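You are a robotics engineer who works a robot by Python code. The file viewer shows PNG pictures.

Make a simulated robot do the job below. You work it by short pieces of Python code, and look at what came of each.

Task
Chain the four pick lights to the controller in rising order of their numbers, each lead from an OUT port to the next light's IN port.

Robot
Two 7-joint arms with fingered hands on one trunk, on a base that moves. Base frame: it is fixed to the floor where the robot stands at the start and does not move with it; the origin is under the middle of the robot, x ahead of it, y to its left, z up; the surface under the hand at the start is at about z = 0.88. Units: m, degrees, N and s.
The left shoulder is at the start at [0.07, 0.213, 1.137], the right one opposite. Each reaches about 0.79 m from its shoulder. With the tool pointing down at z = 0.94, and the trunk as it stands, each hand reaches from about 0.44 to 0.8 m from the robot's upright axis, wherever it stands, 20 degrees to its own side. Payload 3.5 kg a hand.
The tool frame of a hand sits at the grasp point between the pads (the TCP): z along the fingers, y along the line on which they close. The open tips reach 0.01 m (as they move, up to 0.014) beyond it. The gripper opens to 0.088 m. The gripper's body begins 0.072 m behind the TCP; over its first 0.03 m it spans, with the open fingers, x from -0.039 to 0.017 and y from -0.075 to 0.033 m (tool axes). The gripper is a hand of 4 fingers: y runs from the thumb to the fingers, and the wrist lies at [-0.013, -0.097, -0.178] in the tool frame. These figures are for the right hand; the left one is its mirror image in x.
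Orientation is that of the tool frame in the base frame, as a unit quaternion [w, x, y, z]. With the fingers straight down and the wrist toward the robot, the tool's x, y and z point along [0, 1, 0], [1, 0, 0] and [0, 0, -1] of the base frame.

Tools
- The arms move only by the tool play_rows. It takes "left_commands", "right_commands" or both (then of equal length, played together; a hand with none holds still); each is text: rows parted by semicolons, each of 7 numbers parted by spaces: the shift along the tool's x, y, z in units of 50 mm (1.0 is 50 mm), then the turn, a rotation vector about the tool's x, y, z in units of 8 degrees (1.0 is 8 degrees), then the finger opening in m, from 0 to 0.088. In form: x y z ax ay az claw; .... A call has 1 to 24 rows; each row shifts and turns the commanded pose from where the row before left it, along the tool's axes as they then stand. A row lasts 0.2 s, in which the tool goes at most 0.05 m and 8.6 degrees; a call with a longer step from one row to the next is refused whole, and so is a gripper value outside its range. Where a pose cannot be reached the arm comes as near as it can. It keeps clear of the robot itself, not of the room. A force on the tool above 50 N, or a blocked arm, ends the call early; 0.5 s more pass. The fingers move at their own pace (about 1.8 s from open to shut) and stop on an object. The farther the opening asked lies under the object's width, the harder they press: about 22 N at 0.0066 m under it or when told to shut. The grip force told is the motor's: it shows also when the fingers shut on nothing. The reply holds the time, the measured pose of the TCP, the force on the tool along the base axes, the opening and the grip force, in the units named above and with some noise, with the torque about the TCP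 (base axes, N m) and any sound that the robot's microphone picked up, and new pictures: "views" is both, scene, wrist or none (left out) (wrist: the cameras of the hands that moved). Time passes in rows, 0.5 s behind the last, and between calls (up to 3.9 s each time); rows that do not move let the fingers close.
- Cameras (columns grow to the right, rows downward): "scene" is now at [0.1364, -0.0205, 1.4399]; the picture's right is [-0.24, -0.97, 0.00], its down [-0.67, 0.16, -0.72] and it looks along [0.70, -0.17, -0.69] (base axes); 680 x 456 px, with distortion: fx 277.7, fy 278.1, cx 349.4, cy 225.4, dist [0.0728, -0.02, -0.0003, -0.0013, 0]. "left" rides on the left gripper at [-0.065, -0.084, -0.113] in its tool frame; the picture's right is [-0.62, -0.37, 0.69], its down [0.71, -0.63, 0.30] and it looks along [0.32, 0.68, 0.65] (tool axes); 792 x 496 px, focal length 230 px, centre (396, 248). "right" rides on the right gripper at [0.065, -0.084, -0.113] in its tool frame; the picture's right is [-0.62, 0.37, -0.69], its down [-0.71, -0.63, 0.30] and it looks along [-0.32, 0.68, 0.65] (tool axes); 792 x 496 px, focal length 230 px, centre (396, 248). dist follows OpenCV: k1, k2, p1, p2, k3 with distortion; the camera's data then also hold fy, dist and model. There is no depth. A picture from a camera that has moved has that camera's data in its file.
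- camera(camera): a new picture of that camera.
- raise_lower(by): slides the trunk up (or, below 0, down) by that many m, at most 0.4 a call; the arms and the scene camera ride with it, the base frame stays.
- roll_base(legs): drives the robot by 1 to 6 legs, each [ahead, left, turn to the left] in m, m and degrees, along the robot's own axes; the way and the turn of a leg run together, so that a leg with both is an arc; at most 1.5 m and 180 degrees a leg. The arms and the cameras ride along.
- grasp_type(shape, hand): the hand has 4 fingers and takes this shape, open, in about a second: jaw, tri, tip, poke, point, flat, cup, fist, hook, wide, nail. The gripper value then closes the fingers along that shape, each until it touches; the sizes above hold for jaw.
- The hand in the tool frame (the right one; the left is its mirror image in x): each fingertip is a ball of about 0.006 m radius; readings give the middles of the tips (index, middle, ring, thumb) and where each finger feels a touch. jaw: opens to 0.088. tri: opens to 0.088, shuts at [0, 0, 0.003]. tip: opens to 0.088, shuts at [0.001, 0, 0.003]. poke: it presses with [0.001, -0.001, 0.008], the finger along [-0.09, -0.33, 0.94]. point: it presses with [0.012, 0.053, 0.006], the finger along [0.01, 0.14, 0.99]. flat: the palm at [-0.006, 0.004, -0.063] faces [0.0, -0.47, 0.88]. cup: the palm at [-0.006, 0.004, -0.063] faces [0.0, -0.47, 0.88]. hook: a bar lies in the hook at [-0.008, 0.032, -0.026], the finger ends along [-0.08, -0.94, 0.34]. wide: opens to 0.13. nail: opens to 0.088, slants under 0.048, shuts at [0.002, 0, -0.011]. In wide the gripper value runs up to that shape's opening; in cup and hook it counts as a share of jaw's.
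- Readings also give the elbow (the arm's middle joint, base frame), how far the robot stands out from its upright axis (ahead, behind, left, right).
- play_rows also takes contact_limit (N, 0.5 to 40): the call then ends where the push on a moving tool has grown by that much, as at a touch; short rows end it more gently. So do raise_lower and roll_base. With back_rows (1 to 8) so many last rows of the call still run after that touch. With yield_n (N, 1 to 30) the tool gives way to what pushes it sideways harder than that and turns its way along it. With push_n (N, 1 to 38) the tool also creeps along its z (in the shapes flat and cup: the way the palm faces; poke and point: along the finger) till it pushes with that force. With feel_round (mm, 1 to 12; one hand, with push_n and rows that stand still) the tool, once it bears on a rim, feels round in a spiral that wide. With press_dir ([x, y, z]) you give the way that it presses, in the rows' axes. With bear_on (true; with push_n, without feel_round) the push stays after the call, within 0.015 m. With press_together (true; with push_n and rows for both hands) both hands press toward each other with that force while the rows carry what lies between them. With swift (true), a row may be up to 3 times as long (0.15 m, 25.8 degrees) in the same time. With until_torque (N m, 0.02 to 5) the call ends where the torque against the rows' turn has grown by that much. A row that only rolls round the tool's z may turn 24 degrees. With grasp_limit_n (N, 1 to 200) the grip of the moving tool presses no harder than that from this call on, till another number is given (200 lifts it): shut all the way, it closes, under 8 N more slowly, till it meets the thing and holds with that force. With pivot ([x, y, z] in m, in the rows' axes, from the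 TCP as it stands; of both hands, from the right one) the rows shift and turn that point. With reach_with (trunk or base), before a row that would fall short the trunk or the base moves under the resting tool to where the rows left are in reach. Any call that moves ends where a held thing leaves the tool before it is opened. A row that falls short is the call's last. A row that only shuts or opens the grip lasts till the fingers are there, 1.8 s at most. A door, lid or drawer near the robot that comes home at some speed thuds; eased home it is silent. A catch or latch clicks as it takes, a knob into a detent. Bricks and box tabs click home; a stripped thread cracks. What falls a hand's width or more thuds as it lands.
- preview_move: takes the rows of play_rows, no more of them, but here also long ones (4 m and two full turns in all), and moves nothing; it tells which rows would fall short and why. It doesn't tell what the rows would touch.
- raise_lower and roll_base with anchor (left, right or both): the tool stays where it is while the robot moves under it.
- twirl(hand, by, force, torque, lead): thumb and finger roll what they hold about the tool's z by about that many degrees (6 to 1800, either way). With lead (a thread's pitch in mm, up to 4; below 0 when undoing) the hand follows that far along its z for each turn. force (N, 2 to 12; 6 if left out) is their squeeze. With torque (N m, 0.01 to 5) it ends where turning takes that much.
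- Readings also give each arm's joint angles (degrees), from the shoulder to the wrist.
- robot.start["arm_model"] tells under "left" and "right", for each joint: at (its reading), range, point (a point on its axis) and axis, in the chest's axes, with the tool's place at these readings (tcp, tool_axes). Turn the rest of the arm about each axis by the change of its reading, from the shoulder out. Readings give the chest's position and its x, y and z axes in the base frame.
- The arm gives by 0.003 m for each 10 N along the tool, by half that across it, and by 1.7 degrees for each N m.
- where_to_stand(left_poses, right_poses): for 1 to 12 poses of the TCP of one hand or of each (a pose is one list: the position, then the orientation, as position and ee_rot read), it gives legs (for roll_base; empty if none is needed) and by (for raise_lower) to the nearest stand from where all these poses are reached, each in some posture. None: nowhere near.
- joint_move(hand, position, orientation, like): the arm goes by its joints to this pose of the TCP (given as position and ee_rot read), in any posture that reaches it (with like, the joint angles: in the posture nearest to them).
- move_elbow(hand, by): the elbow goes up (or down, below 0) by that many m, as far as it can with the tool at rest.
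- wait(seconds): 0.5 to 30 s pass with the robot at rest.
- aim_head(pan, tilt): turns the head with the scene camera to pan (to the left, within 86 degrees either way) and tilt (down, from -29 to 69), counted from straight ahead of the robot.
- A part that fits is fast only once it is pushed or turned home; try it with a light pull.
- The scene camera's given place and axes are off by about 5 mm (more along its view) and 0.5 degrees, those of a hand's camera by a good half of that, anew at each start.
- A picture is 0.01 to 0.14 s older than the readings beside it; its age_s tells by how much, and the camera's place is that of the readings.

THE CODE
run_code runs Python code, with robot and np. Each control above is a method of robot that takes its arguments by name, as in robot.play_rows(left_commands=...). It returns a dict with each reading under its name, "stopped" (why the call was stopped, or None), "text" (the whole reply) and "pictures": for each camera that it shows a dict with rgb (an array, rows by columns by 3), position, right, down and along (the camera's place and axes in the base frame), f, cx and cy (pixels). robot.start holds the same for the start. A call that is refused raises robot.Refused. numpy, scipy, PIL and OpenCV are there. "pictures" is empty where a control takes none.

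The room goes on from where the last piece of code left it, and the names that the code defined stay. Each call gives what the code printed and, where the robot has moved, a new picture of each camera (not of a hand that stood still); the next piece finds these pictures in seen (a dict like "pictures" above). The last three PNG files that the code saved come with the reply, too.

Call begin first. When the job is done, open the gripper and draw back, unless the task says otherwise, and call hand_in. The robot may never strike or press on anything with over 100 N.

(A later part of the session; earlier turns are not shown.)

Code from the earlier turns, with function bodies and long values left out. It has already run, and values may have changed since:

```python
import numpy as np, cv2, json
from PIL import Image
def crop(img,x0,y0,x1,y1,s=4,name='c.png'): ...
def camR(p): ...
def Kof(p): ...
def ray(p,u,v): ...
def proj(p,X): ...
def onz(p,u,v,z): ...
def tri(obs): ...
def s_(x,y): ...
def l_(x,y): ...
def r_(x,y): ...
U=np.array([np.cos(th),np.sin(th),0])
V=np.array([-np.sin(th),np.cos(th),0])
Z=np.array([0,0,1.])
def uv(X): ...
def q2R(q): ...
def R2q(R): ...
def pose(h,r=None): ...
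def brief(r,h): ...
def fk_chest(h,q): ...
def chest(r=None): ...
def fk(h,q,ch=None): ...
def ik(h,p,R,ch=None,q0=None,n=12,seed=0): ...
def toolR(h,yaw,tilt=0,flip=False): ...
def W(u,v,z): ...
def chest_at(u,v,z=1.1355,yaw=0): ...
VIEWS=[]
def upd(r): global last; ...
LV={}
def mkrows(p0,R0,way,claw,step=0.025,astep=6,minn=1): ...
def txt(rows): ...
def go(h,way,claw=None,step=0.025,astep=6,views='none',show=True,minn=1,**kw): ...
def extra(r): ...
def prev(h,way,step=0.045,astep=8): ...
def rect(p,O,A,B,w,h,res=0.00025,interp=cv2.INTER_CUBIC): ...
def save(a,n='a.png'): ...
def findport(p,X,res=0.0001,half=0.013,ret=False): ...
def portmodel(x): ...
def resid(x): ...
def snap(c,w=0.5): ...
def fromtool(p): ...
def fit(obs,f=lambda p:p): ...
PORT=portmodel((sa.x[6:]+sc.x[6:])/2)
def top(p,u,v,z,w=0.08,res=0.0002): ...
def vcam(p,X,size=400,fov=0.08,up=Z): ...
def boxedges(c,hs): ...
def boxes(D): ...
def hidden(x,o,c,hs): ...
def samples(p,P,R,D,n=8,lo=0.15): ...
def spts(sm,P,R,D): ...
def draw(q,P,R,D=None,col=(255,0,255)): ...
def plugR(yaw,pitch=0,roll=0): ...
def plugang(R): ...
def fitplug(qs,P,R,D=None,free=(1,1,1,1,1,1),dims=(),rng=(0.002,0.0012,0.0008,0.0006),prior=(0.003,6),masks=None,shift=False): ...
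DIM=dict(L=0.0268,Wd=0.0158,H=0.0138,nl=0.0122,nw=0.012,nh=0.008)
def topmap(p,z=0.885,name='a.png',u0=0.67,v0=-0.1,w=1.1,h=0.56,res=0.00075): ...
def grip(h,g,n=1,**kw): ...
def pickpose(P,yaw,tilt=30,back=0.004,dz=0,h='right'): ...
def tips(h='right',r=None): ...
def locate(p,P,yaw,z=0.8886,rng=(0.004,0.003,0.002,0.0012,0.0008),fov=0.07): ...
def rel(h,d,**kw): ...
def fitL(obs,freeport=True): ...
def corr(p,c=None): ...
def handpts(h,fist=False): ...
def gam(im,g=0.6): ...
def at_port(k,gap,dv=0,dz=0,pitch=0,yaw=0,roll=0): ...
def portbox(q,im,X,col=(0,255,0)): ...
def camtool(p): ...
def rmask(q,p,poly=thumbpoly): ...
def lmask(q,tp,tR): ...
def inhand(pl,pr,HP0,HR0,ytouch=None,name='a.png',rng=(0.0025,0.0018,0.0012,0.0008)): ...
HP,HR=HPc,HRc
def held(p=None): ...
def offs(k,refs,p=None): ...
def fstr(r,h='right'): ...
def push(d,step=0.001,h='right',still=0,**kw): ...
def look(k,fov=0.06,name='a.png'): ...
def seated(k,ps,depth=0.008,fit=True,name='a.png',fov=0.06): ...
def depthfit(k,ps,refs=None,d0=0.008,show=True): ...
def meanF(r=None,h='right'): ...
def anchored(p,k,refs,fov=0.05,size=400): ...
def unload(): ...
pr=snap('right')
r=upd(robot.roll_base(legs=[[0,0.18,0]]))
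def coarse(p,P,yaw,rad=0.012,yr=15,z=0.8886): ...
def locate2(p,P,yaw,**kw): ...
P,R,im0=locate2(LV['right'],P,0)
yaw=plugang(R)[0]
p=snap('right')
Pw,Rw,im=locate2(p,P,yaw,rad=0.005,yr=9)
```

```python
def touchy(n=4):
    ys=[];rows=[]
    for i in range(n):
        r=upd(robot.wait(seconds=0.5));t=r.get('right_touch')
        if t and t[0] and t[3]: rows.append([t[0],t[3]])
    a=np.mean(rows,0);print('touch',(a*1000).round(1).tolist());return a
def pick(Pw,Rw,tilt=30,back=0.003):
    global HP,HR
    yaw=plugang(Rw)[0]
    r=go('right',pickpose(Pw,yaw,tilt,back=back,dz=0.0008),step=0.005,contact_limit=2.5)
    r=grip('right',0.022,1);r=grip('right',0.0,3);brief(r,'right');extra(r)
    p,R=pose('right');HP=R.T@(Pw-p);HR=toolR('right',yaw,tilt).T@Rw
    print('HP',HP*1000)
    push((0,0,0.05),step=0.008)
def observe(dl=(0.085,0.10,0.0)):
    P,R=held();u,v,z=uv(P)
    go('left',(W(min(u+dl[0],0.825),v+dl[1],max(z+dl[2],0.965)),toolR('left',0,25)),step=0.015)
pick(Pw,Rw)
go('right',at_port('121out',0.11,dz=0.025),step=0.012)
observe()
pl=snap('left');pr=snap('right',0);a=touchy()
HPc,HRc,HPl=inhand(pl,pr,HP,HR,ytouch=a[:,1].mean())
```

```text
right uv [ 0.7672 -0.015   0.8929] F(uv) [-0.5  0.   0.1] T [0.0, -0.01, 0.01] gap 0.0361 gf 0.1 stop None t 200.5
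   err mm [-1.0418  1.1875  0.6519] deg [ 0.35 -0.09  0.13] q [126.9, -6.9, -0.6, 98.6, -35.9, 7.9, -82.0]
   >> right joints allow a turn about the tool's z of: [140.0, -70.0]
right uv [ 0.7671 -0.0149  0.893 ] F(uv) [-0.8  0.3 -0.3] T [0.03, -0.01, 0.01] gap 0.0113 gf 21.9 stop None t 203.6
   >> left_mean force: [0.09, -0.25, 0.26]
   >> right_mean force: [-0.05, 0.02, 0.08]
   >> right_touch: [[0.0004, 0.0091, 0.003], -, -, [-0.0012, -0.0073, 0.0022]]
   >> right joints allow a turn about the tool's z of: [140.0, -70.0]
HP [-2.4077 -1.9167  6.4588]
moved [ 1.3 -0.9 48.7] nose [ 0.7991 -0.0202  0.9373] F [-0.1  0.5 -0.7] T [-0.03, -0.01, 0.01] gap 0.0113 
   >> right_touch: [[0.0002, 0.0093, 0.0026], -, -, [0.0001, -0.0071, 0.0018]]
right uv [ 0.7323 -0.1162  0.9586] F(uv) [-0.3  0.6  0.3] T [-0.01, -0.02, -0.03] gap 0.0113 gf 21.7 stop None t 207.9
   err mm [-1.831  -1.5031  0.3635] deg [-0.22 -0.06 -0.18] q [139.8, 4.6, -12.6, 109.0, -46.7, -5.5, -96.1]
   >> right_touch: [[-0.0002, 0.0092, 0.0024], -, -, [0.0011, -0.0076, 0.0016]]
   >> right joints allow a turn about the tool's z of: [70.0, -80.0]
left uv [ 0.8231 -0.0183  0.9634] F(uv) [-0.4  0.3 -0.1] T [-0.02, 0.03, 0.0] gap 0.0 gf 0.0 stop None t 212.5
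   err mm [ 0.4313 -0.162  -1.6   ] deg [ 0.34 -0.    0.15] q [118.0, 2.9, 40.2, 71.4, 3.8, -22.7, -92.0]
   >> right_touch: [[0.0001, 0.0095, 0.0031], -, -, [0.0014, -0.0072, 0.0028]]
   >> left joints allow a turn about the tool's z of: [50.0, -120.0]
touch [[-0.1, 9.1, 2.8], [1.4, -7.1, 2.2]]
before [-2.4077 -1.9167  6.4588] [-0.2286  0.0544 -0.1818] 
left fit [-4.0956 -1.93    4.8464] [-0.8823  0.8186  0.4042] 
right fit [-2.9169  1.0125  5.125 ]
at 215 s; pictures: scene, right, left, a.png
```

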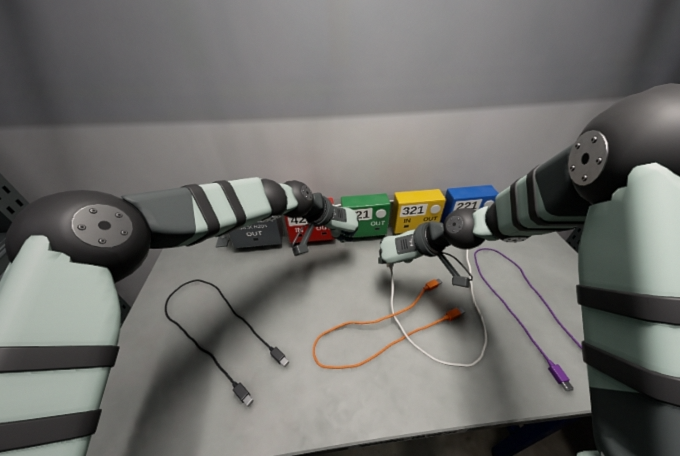

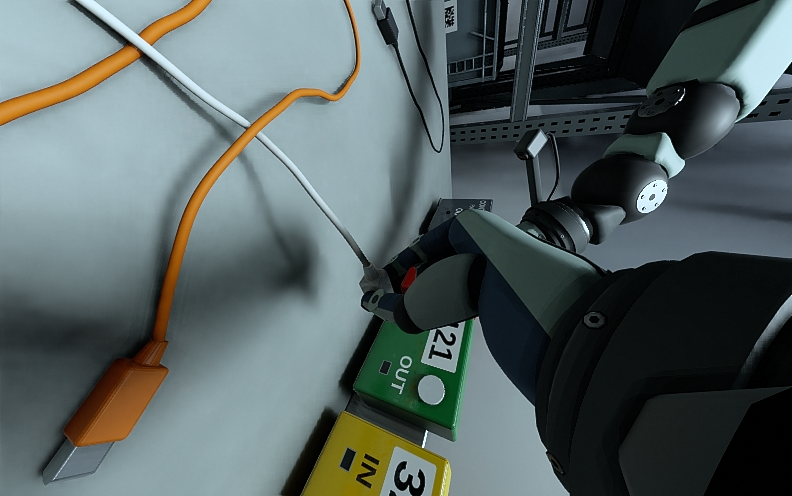

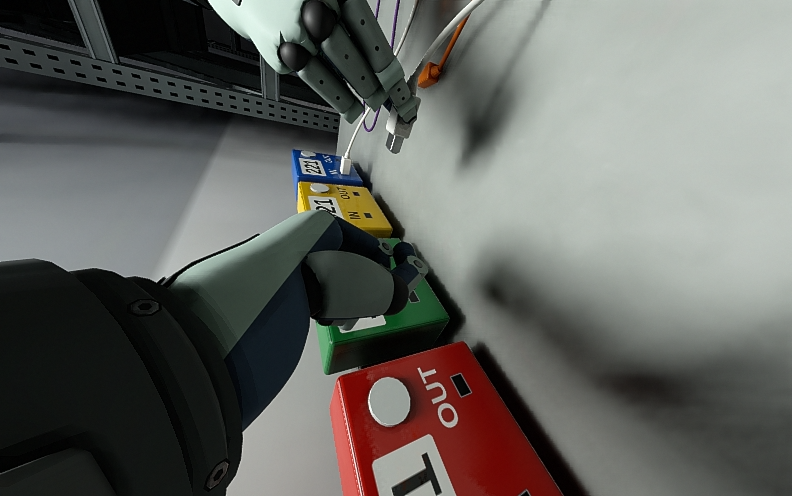

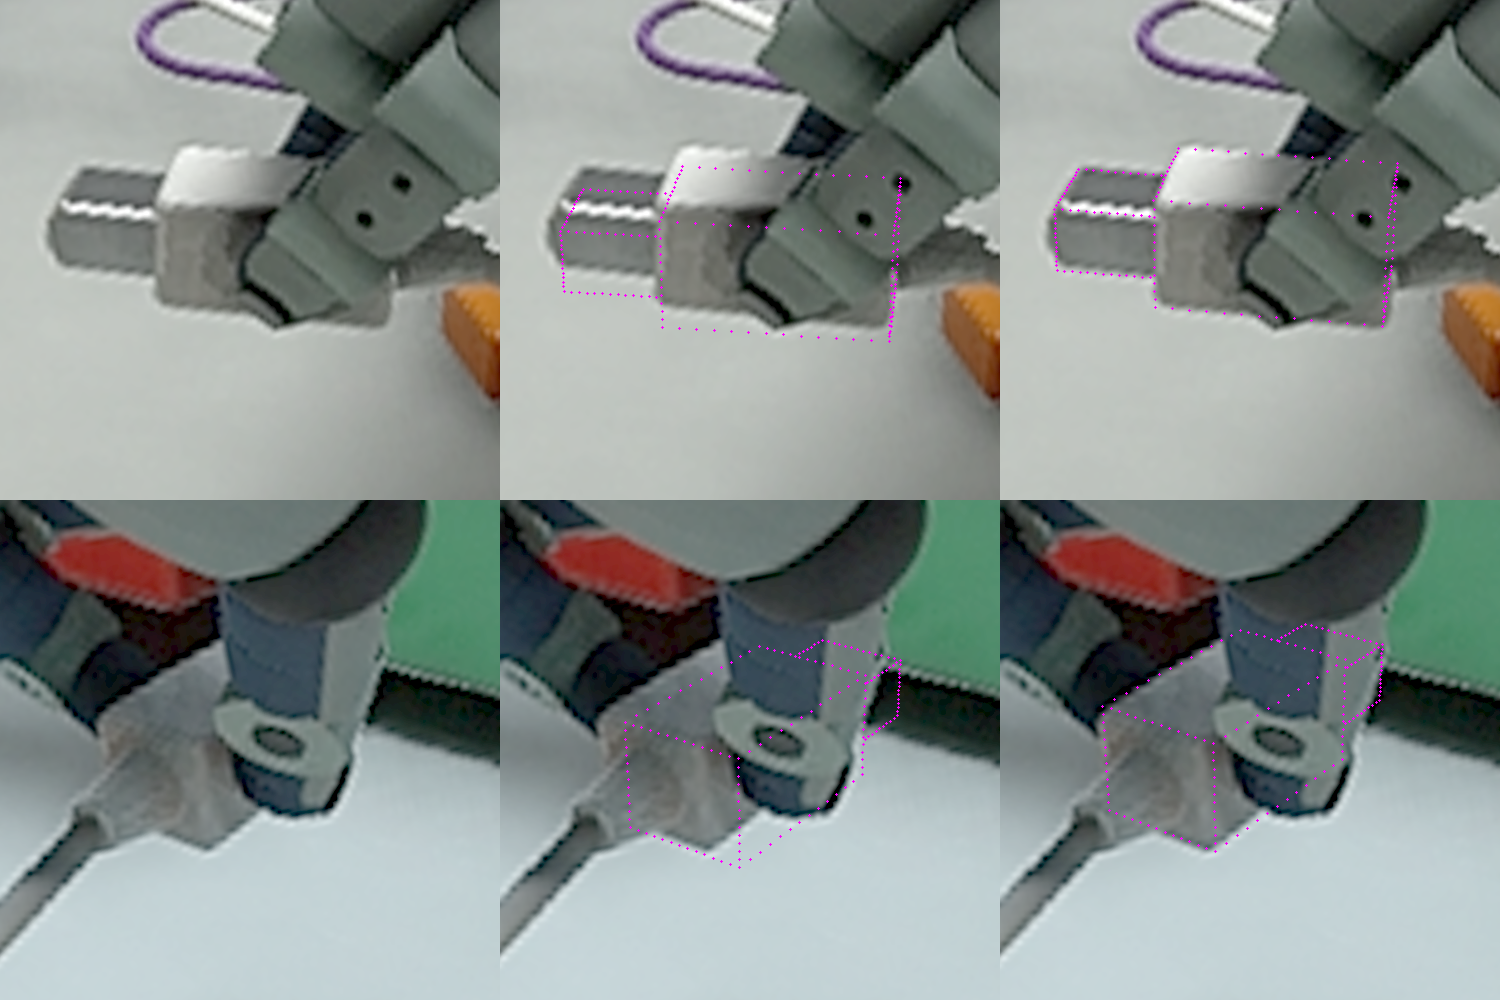

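```python
HP,HR=HPc,HRc
def aside(dv=0.07):
    p,R=pose('left');go('left',(p+W(-0.03,dv,0.02),toolR('left',18,28)),step=0.015,show=False)
def approach(k,refs):
    go('right',[at_port(k,0.03,dz=0.004),at_port(k,0.007)],step=0.01)
    for i in range(3):
        e=offs(k,refs)
        if abs(e[1])<0.0005 and abs(e[2]+0.0002)<0.0005: break
        push((0.001,-e[1],-e[2]-0.0002))
    return e
aside()
e=approach('121out',['321in'])
p=LV['right'];Y,im=findport(corr(p),PORT['321in'],ret=True);save(im,'b.png')
r=push((-e[0]+0.009,0,0),step=0.001,contact_limit=4)
e=offs('121out',['321in'])
pl,pr=look('121out')
```

```text
right uv [ 0.8374 -0.1171  0.9323] F(uv) [-0.2  1.   0.2] T [0.0, -0.02, -0.01] gap 0.011 gf 22.5 stop None t 221.0
   err mm [-0.0161  0.554   0.3952] deg [ 0.41 -0.18  0.14] q [121.6, 7.9, -6.2, 74.8, -45.2, -17.8, -84.8]
   >> right_touch: [[-0.0002, 0.0091, 0.0038], -, -, [0.0006, -0.0074, 0.0022]]
   >> right joints allow a turn about the tool's z of: [180.0, -150.0]
nose-port mm: picture [-6.13 -0.12 -0.22] reading [-7.    0.55  0.57] port shift [0.   0.75 0.05] ang [0.04 0.19 0.56]
moved [11.6  0.6  0. ] nose [ 0.8797 -0.1155  0.9294] F [-1.7 -0.2 -0.2] T [0.02, 0.02, 0.03] gap 0.011 stopped in row 15 (right hand): the force on the tool change
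   >> right_touch: [[-0.0001, 0.009, 0.0031], -, -, [0.0007, -0.0072, 0.002]]
nose-port mm: picture [ 5.66 -0.36 -1.08] reading [4.61 1.12 0.62] port shift [-0.    1.25  0.85] ang [ 0.11 -0.12 -0.17]
at 226 s; pictures: scene, right, left, b.png, a.png
```

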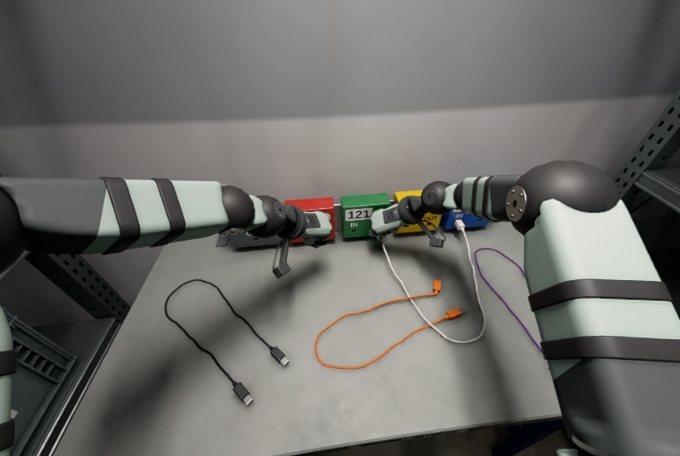

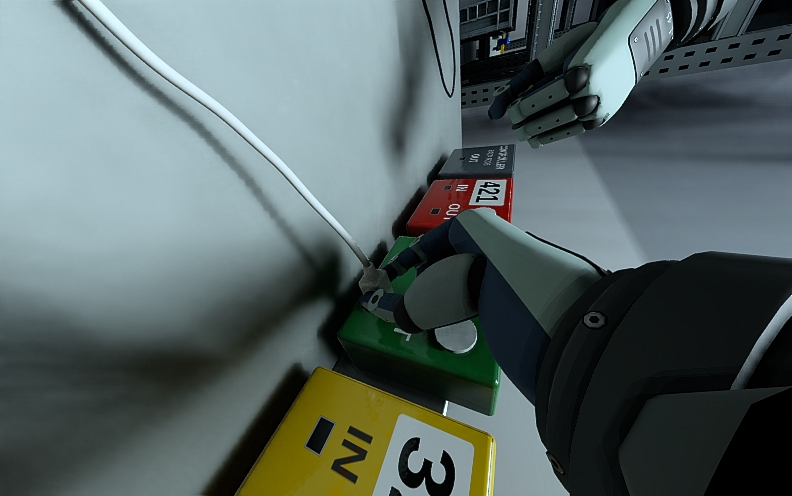

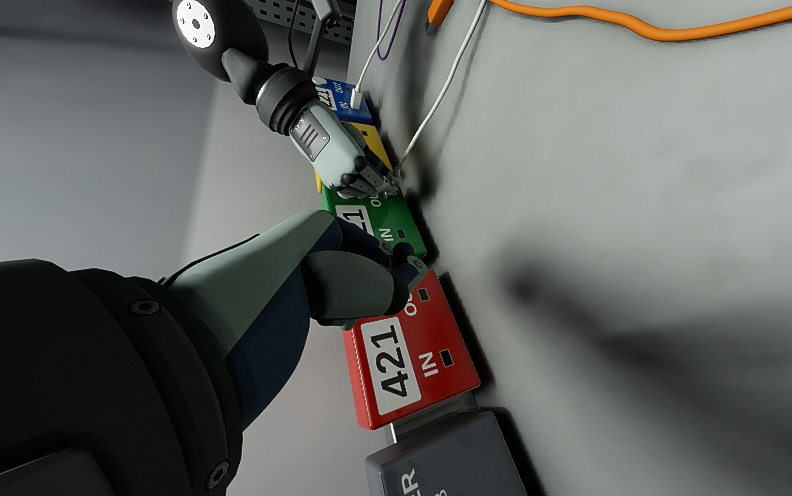

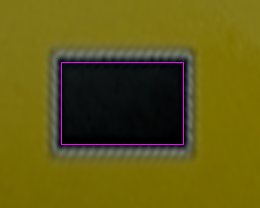

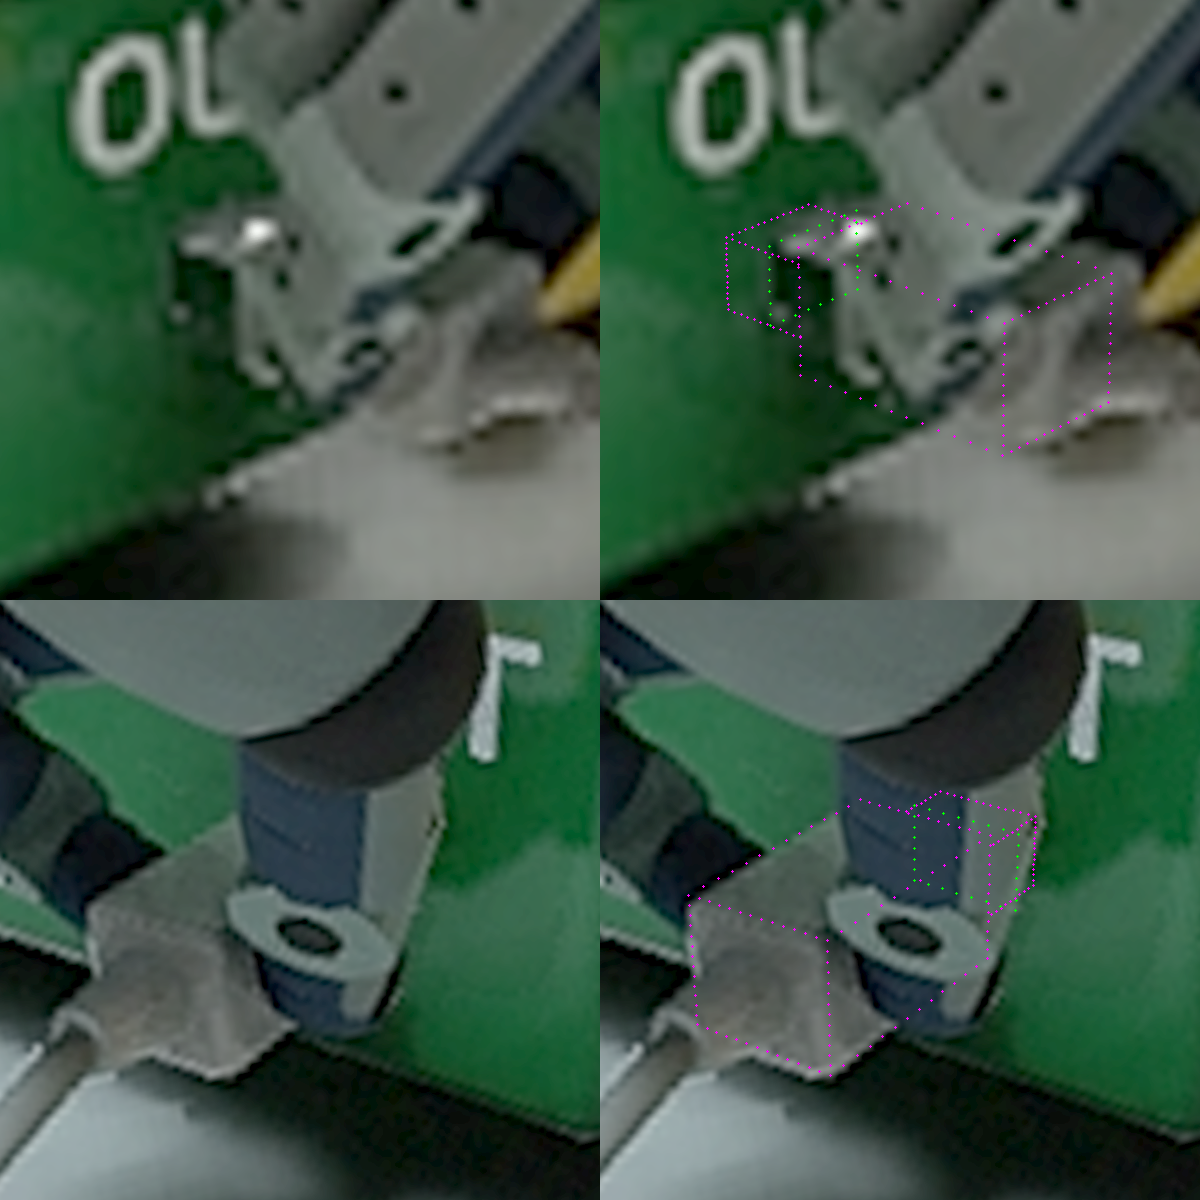

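```python
pp=[p for p in VIEWS if p['cam']=='left' and 'idx' in p][-2]
tp,tR=[ (p['tp'],p['tR']) for p in VIEWS if p['cam']=='right' and p.get('idx')==pp['idx']+1][0]
P=tp+tR@HP
im=gam(rect(corr(pp),P+0.03*Z+0.005*V,-U,-Z,0.12,0.14,0.0002)).copy()
x=int(300-(0.0134)/0.0002);cv2.line(im,(x,0),(x,700),(255,0,255),1)
for dz in (0.043,0.07): y=int(350-(dz-0.03)/0.0002);cv2.line(im,(x,y),(x+25,y),(0,255,0),2)
q=vcam(corr(LV['left']),PORT['121out']+0.04*Z-0.01*U,700,0.13)
save(np.hstack([im,gam(q['rgb'])]))
```

```text
at 226 s; pictures: a.png
```

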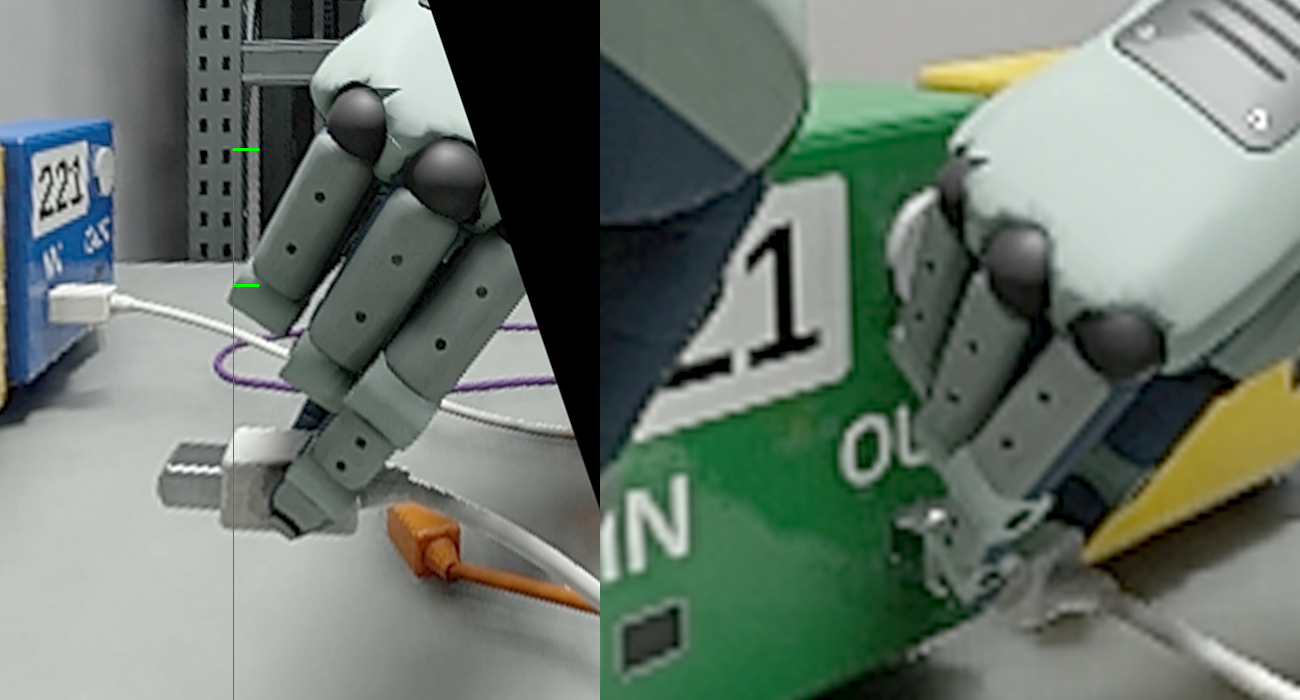

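```python
def snapped(r): return 'heard' in r['text']
def othertouch(r):
    t=r.get('right_touch');return bool(t and (t[1] or t[2]))
def seat(fmax=13,n=14):
    for i in range(n):
        r=push((0.0015,0,0),step=0.002,still=3)
        if snapped(r): return True
        if othertouch(r): print('OTHER TOUCH');return False
        if meanF()[0]<-fmax: break
    for d in ((0,-0.0008,0),(0,0.0016,0),(0,-0.0008,0.0008),(0,0,-0.0016),(0,0,0.0008)):
        r=push(d,step=0.002,still=3)
        if snapped(r): return True
    return False
ok=seat();print(ok)
e=offs('121out',['321in'])
```

```text
moved [0.2 0.4 0.4] nose [ 0.8799 -0.1151  0.9298] F [-4.3 -0.3 -0.7] T [-0.04, -0.01, 0.04] gap 0.011 
   >> right_mean force: [-3.84, 0.23, -0.75]
   >> right_touch: [[0.0001, 0.009, 0.003], -, -, [0.0001, -0.007, 0.0019]]
moved [ 1.5  0.2 -0.7] nose [ 0.8814 -0.1149  0.9291] F [-3.3 -0.5 -0.3] T [-0.01, 0.0, 0.0] gap 0.011 
   >> right_mean force: [-3.32, 0.18, -0.27]
   >> right_touch: [[0.0, 0.0089, 0.003], -, -, [0.0002, -0.0073, 0.0021]]
moved [ 1.3 -1.9  1.4] nose [ 0.8827 -0.1167  0.9305] F [-5.2  0.5 -0.3] T [-0.02, 0.02, 0.02] gap 0.011 
   >> right_mean force: [-4.92, 0.8, -0.27]
   >> right_touch: [[-0.0002, 0.0095, 0.0032], -, -, [0.0008, -0.0065, 0.0013]]
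moved [ 0.3  0.6 -0.2] nose [ 0.8831 -0.1161  0.9302] F [-6.4  0.3  0.2] T [0.03, 0.04, 0.01] gap 0.0111 
   >> right_mean force: [-6.24, 0.92, -0.36]
   >> right_touch: [[0.0002, 0.0093, 0.0034], -, -, [0.0012, -0.0077, 0.0027]]
moved [-0.6 -0.8 -1.1] nose [ 0.8824 -0.1168  0.9291] F [-8.4 -0.3 -0.4] T [-0.02, 0.05, 0.0] gap 0.0111 
   >> right_mean force: [-7.67, 0.47, 0.05]
   >> right_touch: [[-0.0009, 0.009, 0.0029], -, -, [0.0014, -0.007, 0.0018]]
moved [ 0.9  0.9 -1.2] nose [ 0.8833 -0.1159  0.9279] F [-10.4   0.2  -0.2] T [-0.01, 0.07, 0.01] gap 0.0112 
   >> right_mean force: [-9.1, 0.79, 0.05]
   >> right_touch: [[0.0008, 0.0095, 0.0026], -, -, [0.0012, -0.0072, 0.0025]]
moved [1.1 0.7 0. ] nose [ 0.8845 -0.1152  0.9279] F [-11.8  -0.    0.7] T [0.0, 0.02, 0.01] gap 0.0112 
   >> right_mean force: [-11.49, 1.23, 0.73]
   >> right_touch: [[0.001, 0.0087, 0.0031], -, -, [0.0014, -0.0069, 0.0023]]
moved [ 2.4 -0.4  0.8] nose [ 0.8868 -0.1155  0.9287] F [-9.3  0.1 -0.1] T [0.01, 0.03, 0.04] gap 0.0112 
   >> right_mean force: [-8.77, 0.91, -0.06]
   >> right_touch: [[0.0008, 0.0091, 0.0029], -, -, [0.0004, -0.0072, 0.0018]]
   >> heard: snap
True
nose-port mm: picture [13.31  0.35 -0.4 ] reading [11.75  1.09 -0.28] port shift [0.   0.75 1.45] ang [ 0.2  -0.27 -0.  ]
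at 234 s; pictures: scene, right
```

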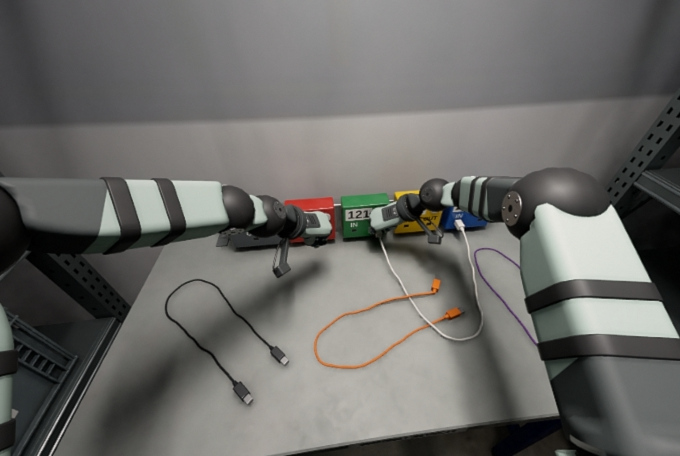

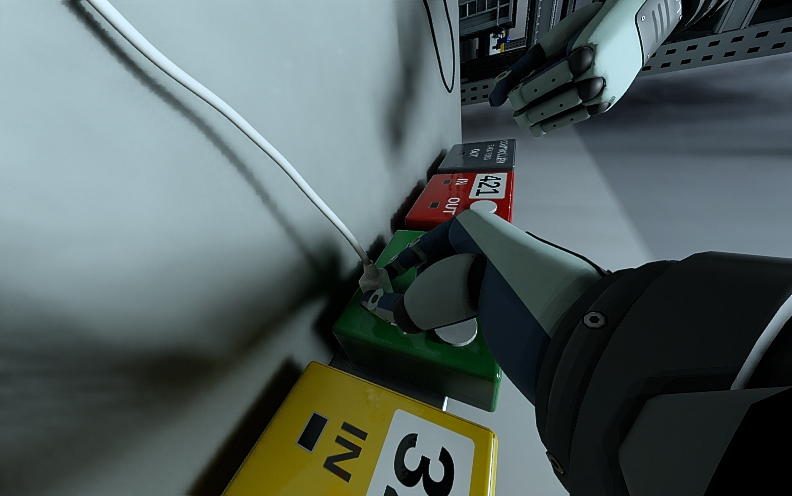

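```python
def release(k,refs):
    F=meanF();push((F[0]*0.00058,0,0),step=0.002,still=3)
    F=meanF()
    if np.linalg.norm(F)>2.5: push((F[0]*0.0005,F[1]*0.0002,F[2]*0.0002),step=0.002,still=3)
    r=grip('right',0.030,2);brief(r,'right');extra(r)
    push((-0.012,0,0.003),step=0.006)
    push((-0.008,0,0.035),step=0.01)
    pr=snap('right');save(depthfit(k,[pr],refs,d0=0.012))
release('121out',['321in'])
```

```text
moved [-1.  -1.1  0. ] nose [ 0.8859 -0.1168  0.9288] F [ 0.5 -2.3  0.4] T [0.01, 0.01, -0.03] gap 0.0111 
   >> right_mean force: [-0.42, -1.2, -0.6]
   >> right_touch: [[-0.0001, 0.0087, 0.0023], -, -, [-0.0008, -0.0062, 0.0021]]
right uv [ 0.8549 -0.1163  0.9322] F(uv) [-0.2  0.2  0.5] T [-0.04, -0.01, 0.01] gap 0.0316 gf 0.1 stop None t 237.7
   >> left_mean force: [-0.02, 0.08, 0.01]
   >> right_mean force: [0.08, -0.3, -0.06]
   >> right joints allow a turn about the tool's z of: [170.0, -160.0]
moved [-12.1  -0.1   3.4] nose [ 0.8735 -0.1152  0.9326] F [ 0.8 -0.1  0. ] T [0.01, 0.02, -0.04] gap 0.0316 
moved [-8.5 -0.3 34.3] nose [ 0.865  -0.1156  0.9669] F [-0.4  0.8  0.1] T [-0.02, 0.01, -0.03] gap 0.0316 
121out nose depth, dv, dz (mm) [10.5 -0.  -0. ]
at 240 s; pictures: scene, right, a.png
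```

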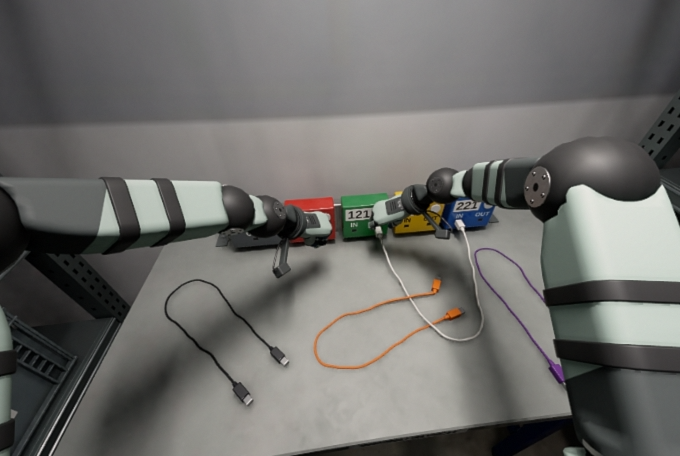

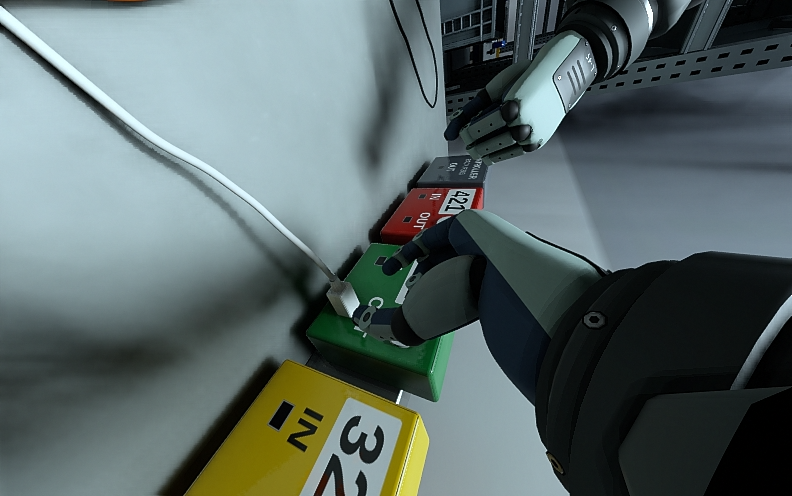

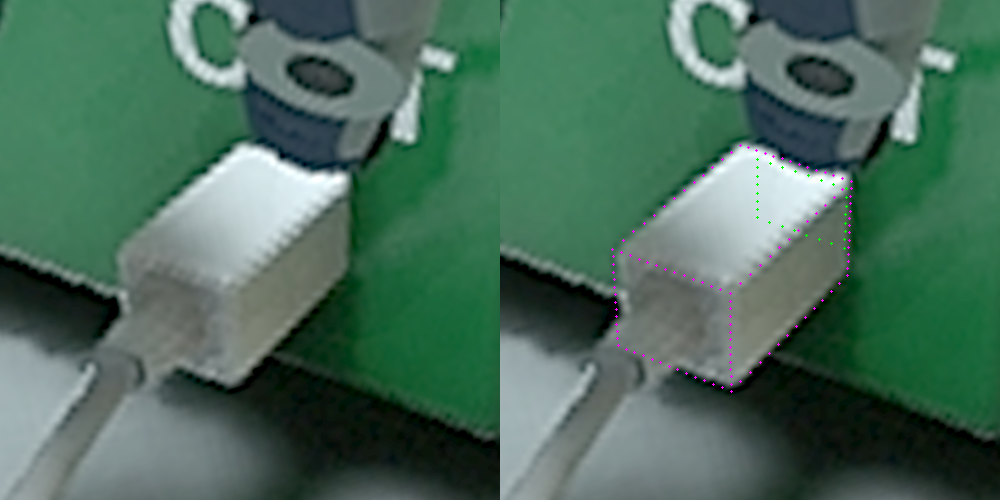

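```python
go('right',[(W(0.78,-0.15,1.0),toolR('right',-15,30)),(W(0.73,-0.27,0.99),toolR('right',-45,25))])
p=snap('right');ps=snap('scene',0)
topmap(p,z=0.89,name='a.png',u0=0.70,v0=-0.2,w=0.4,h=0.3,res=0.0004)
topmap(ps,name='b.png')
```

```text
right uv [ 0.73   -0.2708  0.9912] F(uv) [-0.6 -0.4 -0.3] T [0.0, 0.0, 0.01] gap 0.0316 gf 0.1 stop None t 242.7
   err mm [ 0.0498 -0.8482  1.2   ] deg [-0.03 -0.03  0.03] q [151.4, 8.4, -23.4, 115.6, -29.8, 2.4, -67.6]
   >> right joints allow a turn about the tool's z of: [70.0, -150.0]
at 243 s; pictures: scene, right, a.png, b.png
```

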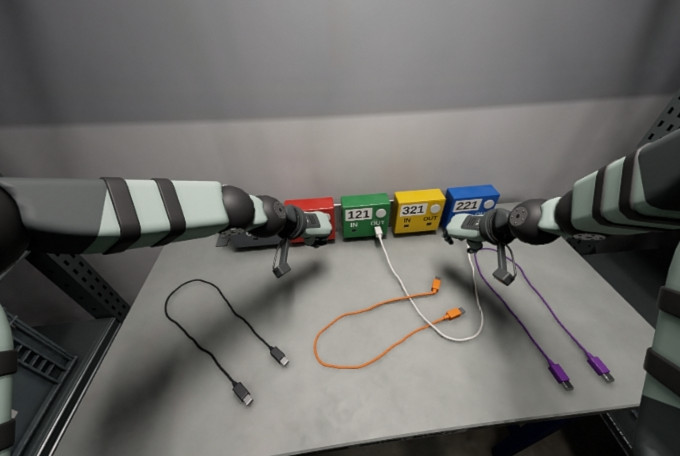

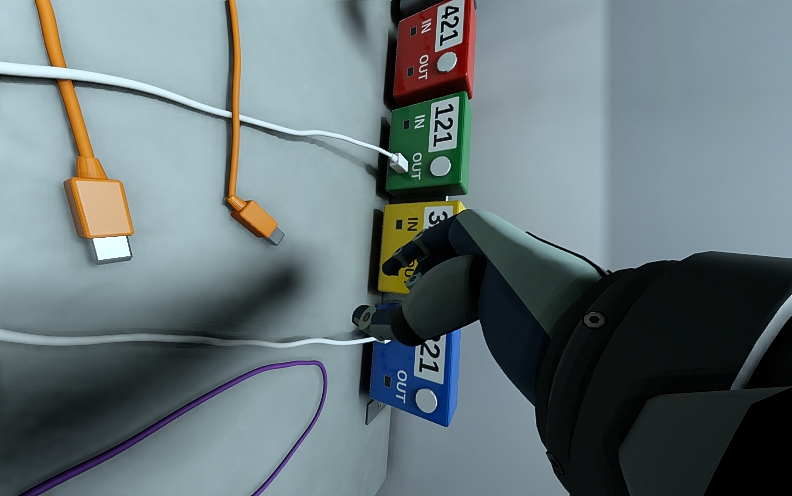

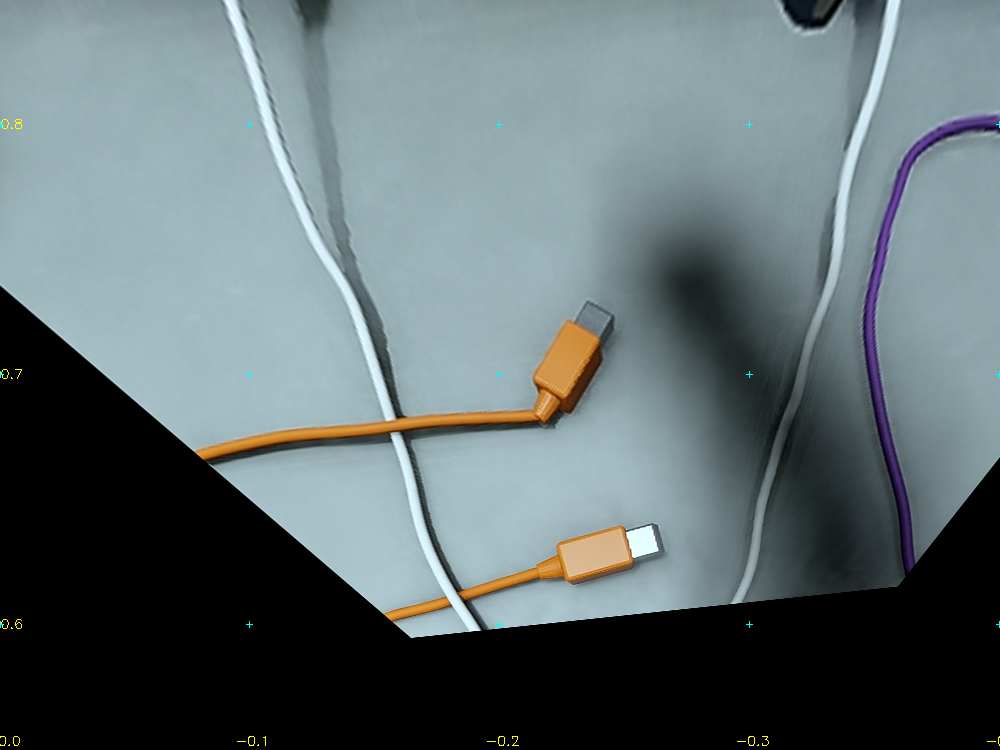

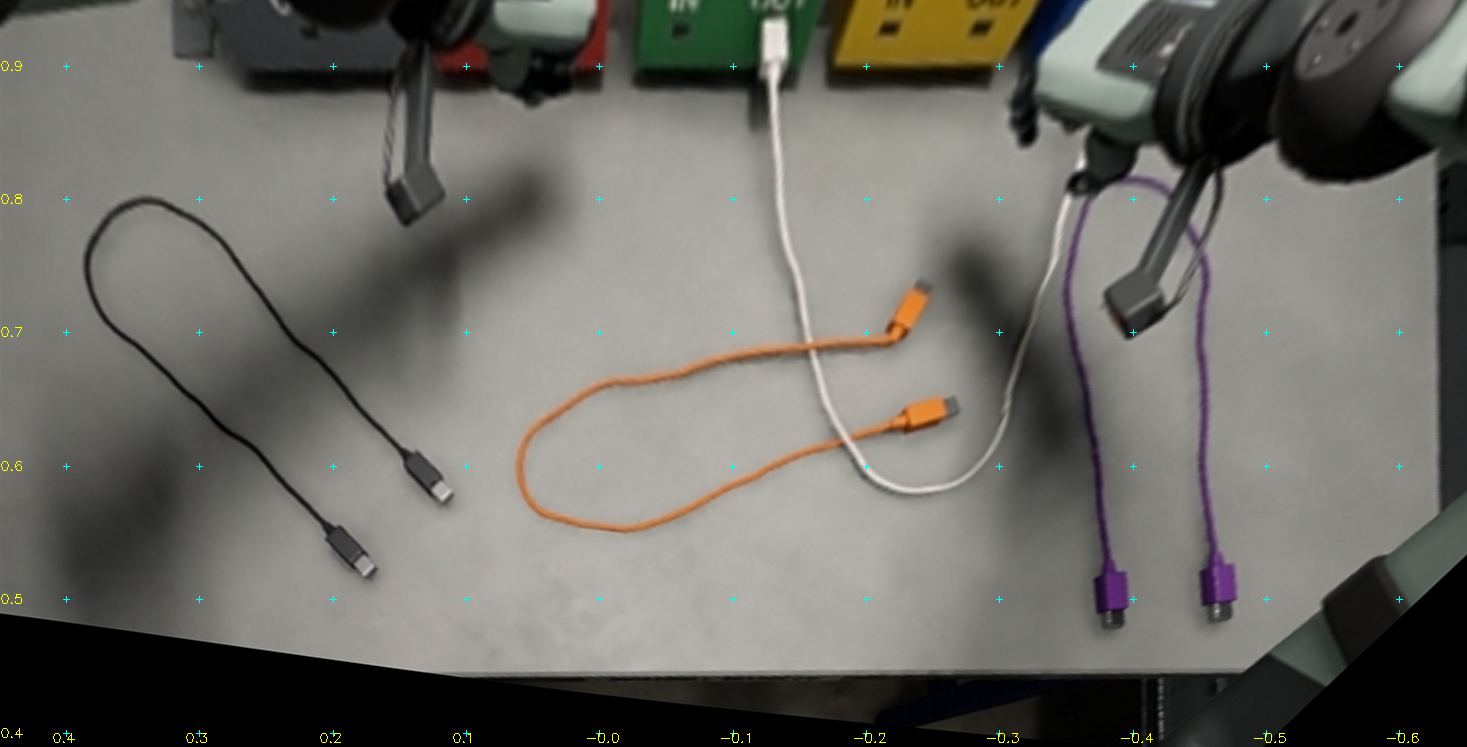

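```python
r=upd(robot.aim_head(pan=55,tilt=25));sL=LV['scene']
Image.fromarray(gam(sL['rgb'],0.7)).resize((1360,912),Image.BICUBIC).save('a.png')
pr_=[p for p in VIEWS if p['cam']=='right'][-2]
Image.fromarray(gam(pr_['rgb'][0:200,400:792],0.6)).resize((1176,600),Image.BICUBIC).save('b.png')
r=upd(robot.aim_head(pan=-7,tilt=45))
print(uv(np.array(r['left_elbow'])),r['stands out'])
```

```text
[0.509  0.2958 1.303 ] [0.615, 0.265, 0.331, 0.392]
at 247 s; pictures: scene, a.png, b.png
```

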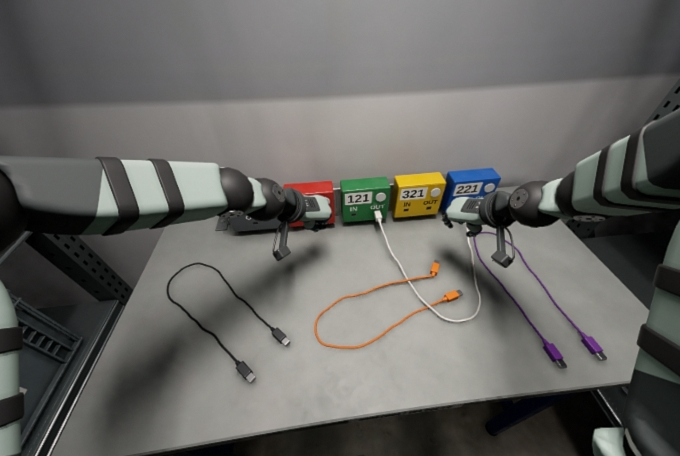

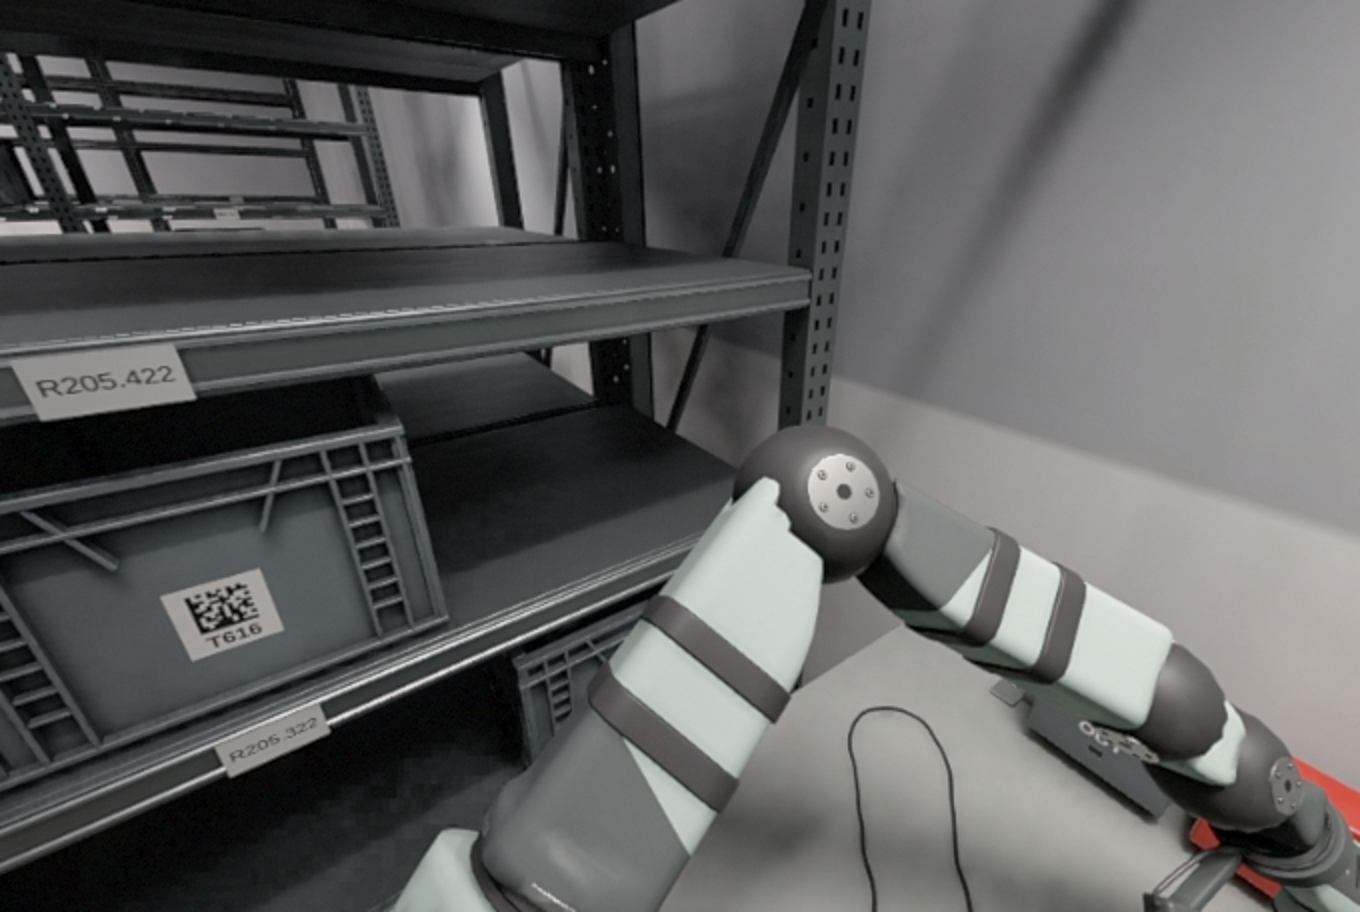

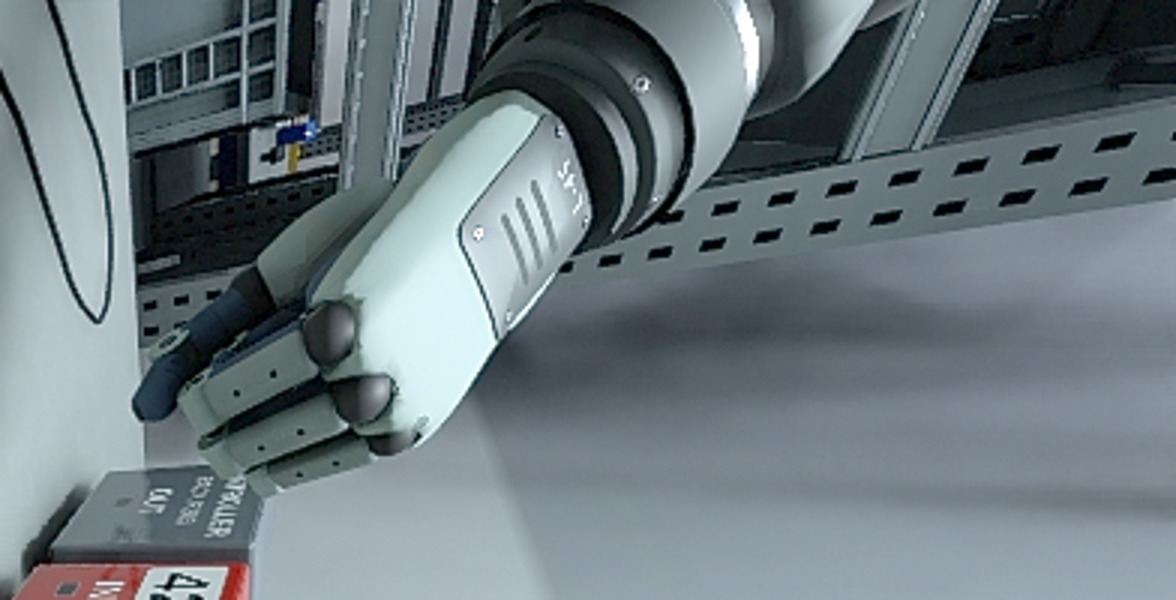

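```python
X,er=tri([(sL,811/2,271/2),(corr(pr_),400+935/3,147/3)]);print(uv(X),er)
print(uv(onz(sL,0,352/2,X[2])))
P=W(0.70,-0.227,0.8886)
P,R,im0=locate2(LV['right'],P,-30);yaw=plugang(R)[0]
grip('right',0.036)
go('right',pickpose(P,yaw,32,dz=0.035),step=0.015);p=snap('right')
Pw,Rw,im=locate2(p,P,yaw,rad=0.005,yr=9);save(np.hstack([gam(im0),gam(im)]))
```

```text
[0.8074 0.5918 1.3805] [0.0022, 0.0022]
[0.1785 0.584  1.3805]
plug [ 0.7033 -0.2274  0.8886] [-29.9983  -0.       0.    ]
right uv [ 0.6992 -0.2241  0.9245] F(uv) [ 0.  -1.  -0.2] T [0.03, -0.04, -0.01] gap 0.0357 gf 0.0 stop None t 248.9
   err mm [ 0.0818  0.1523 -1.9091] deg [ 0.26 -0.18 -0.05] q [142.5, 12.0, -20.7, 125.4, -38.4, 17.6, -93.9]
   >> right joints allow a turn about the tool's z of: [40.0, -100.0]
plug [ 0.7024 -0.2263  0.8886] [-30.9139  -0.       0.    ]
at 249 s; pictures: scene, right, a.png
```

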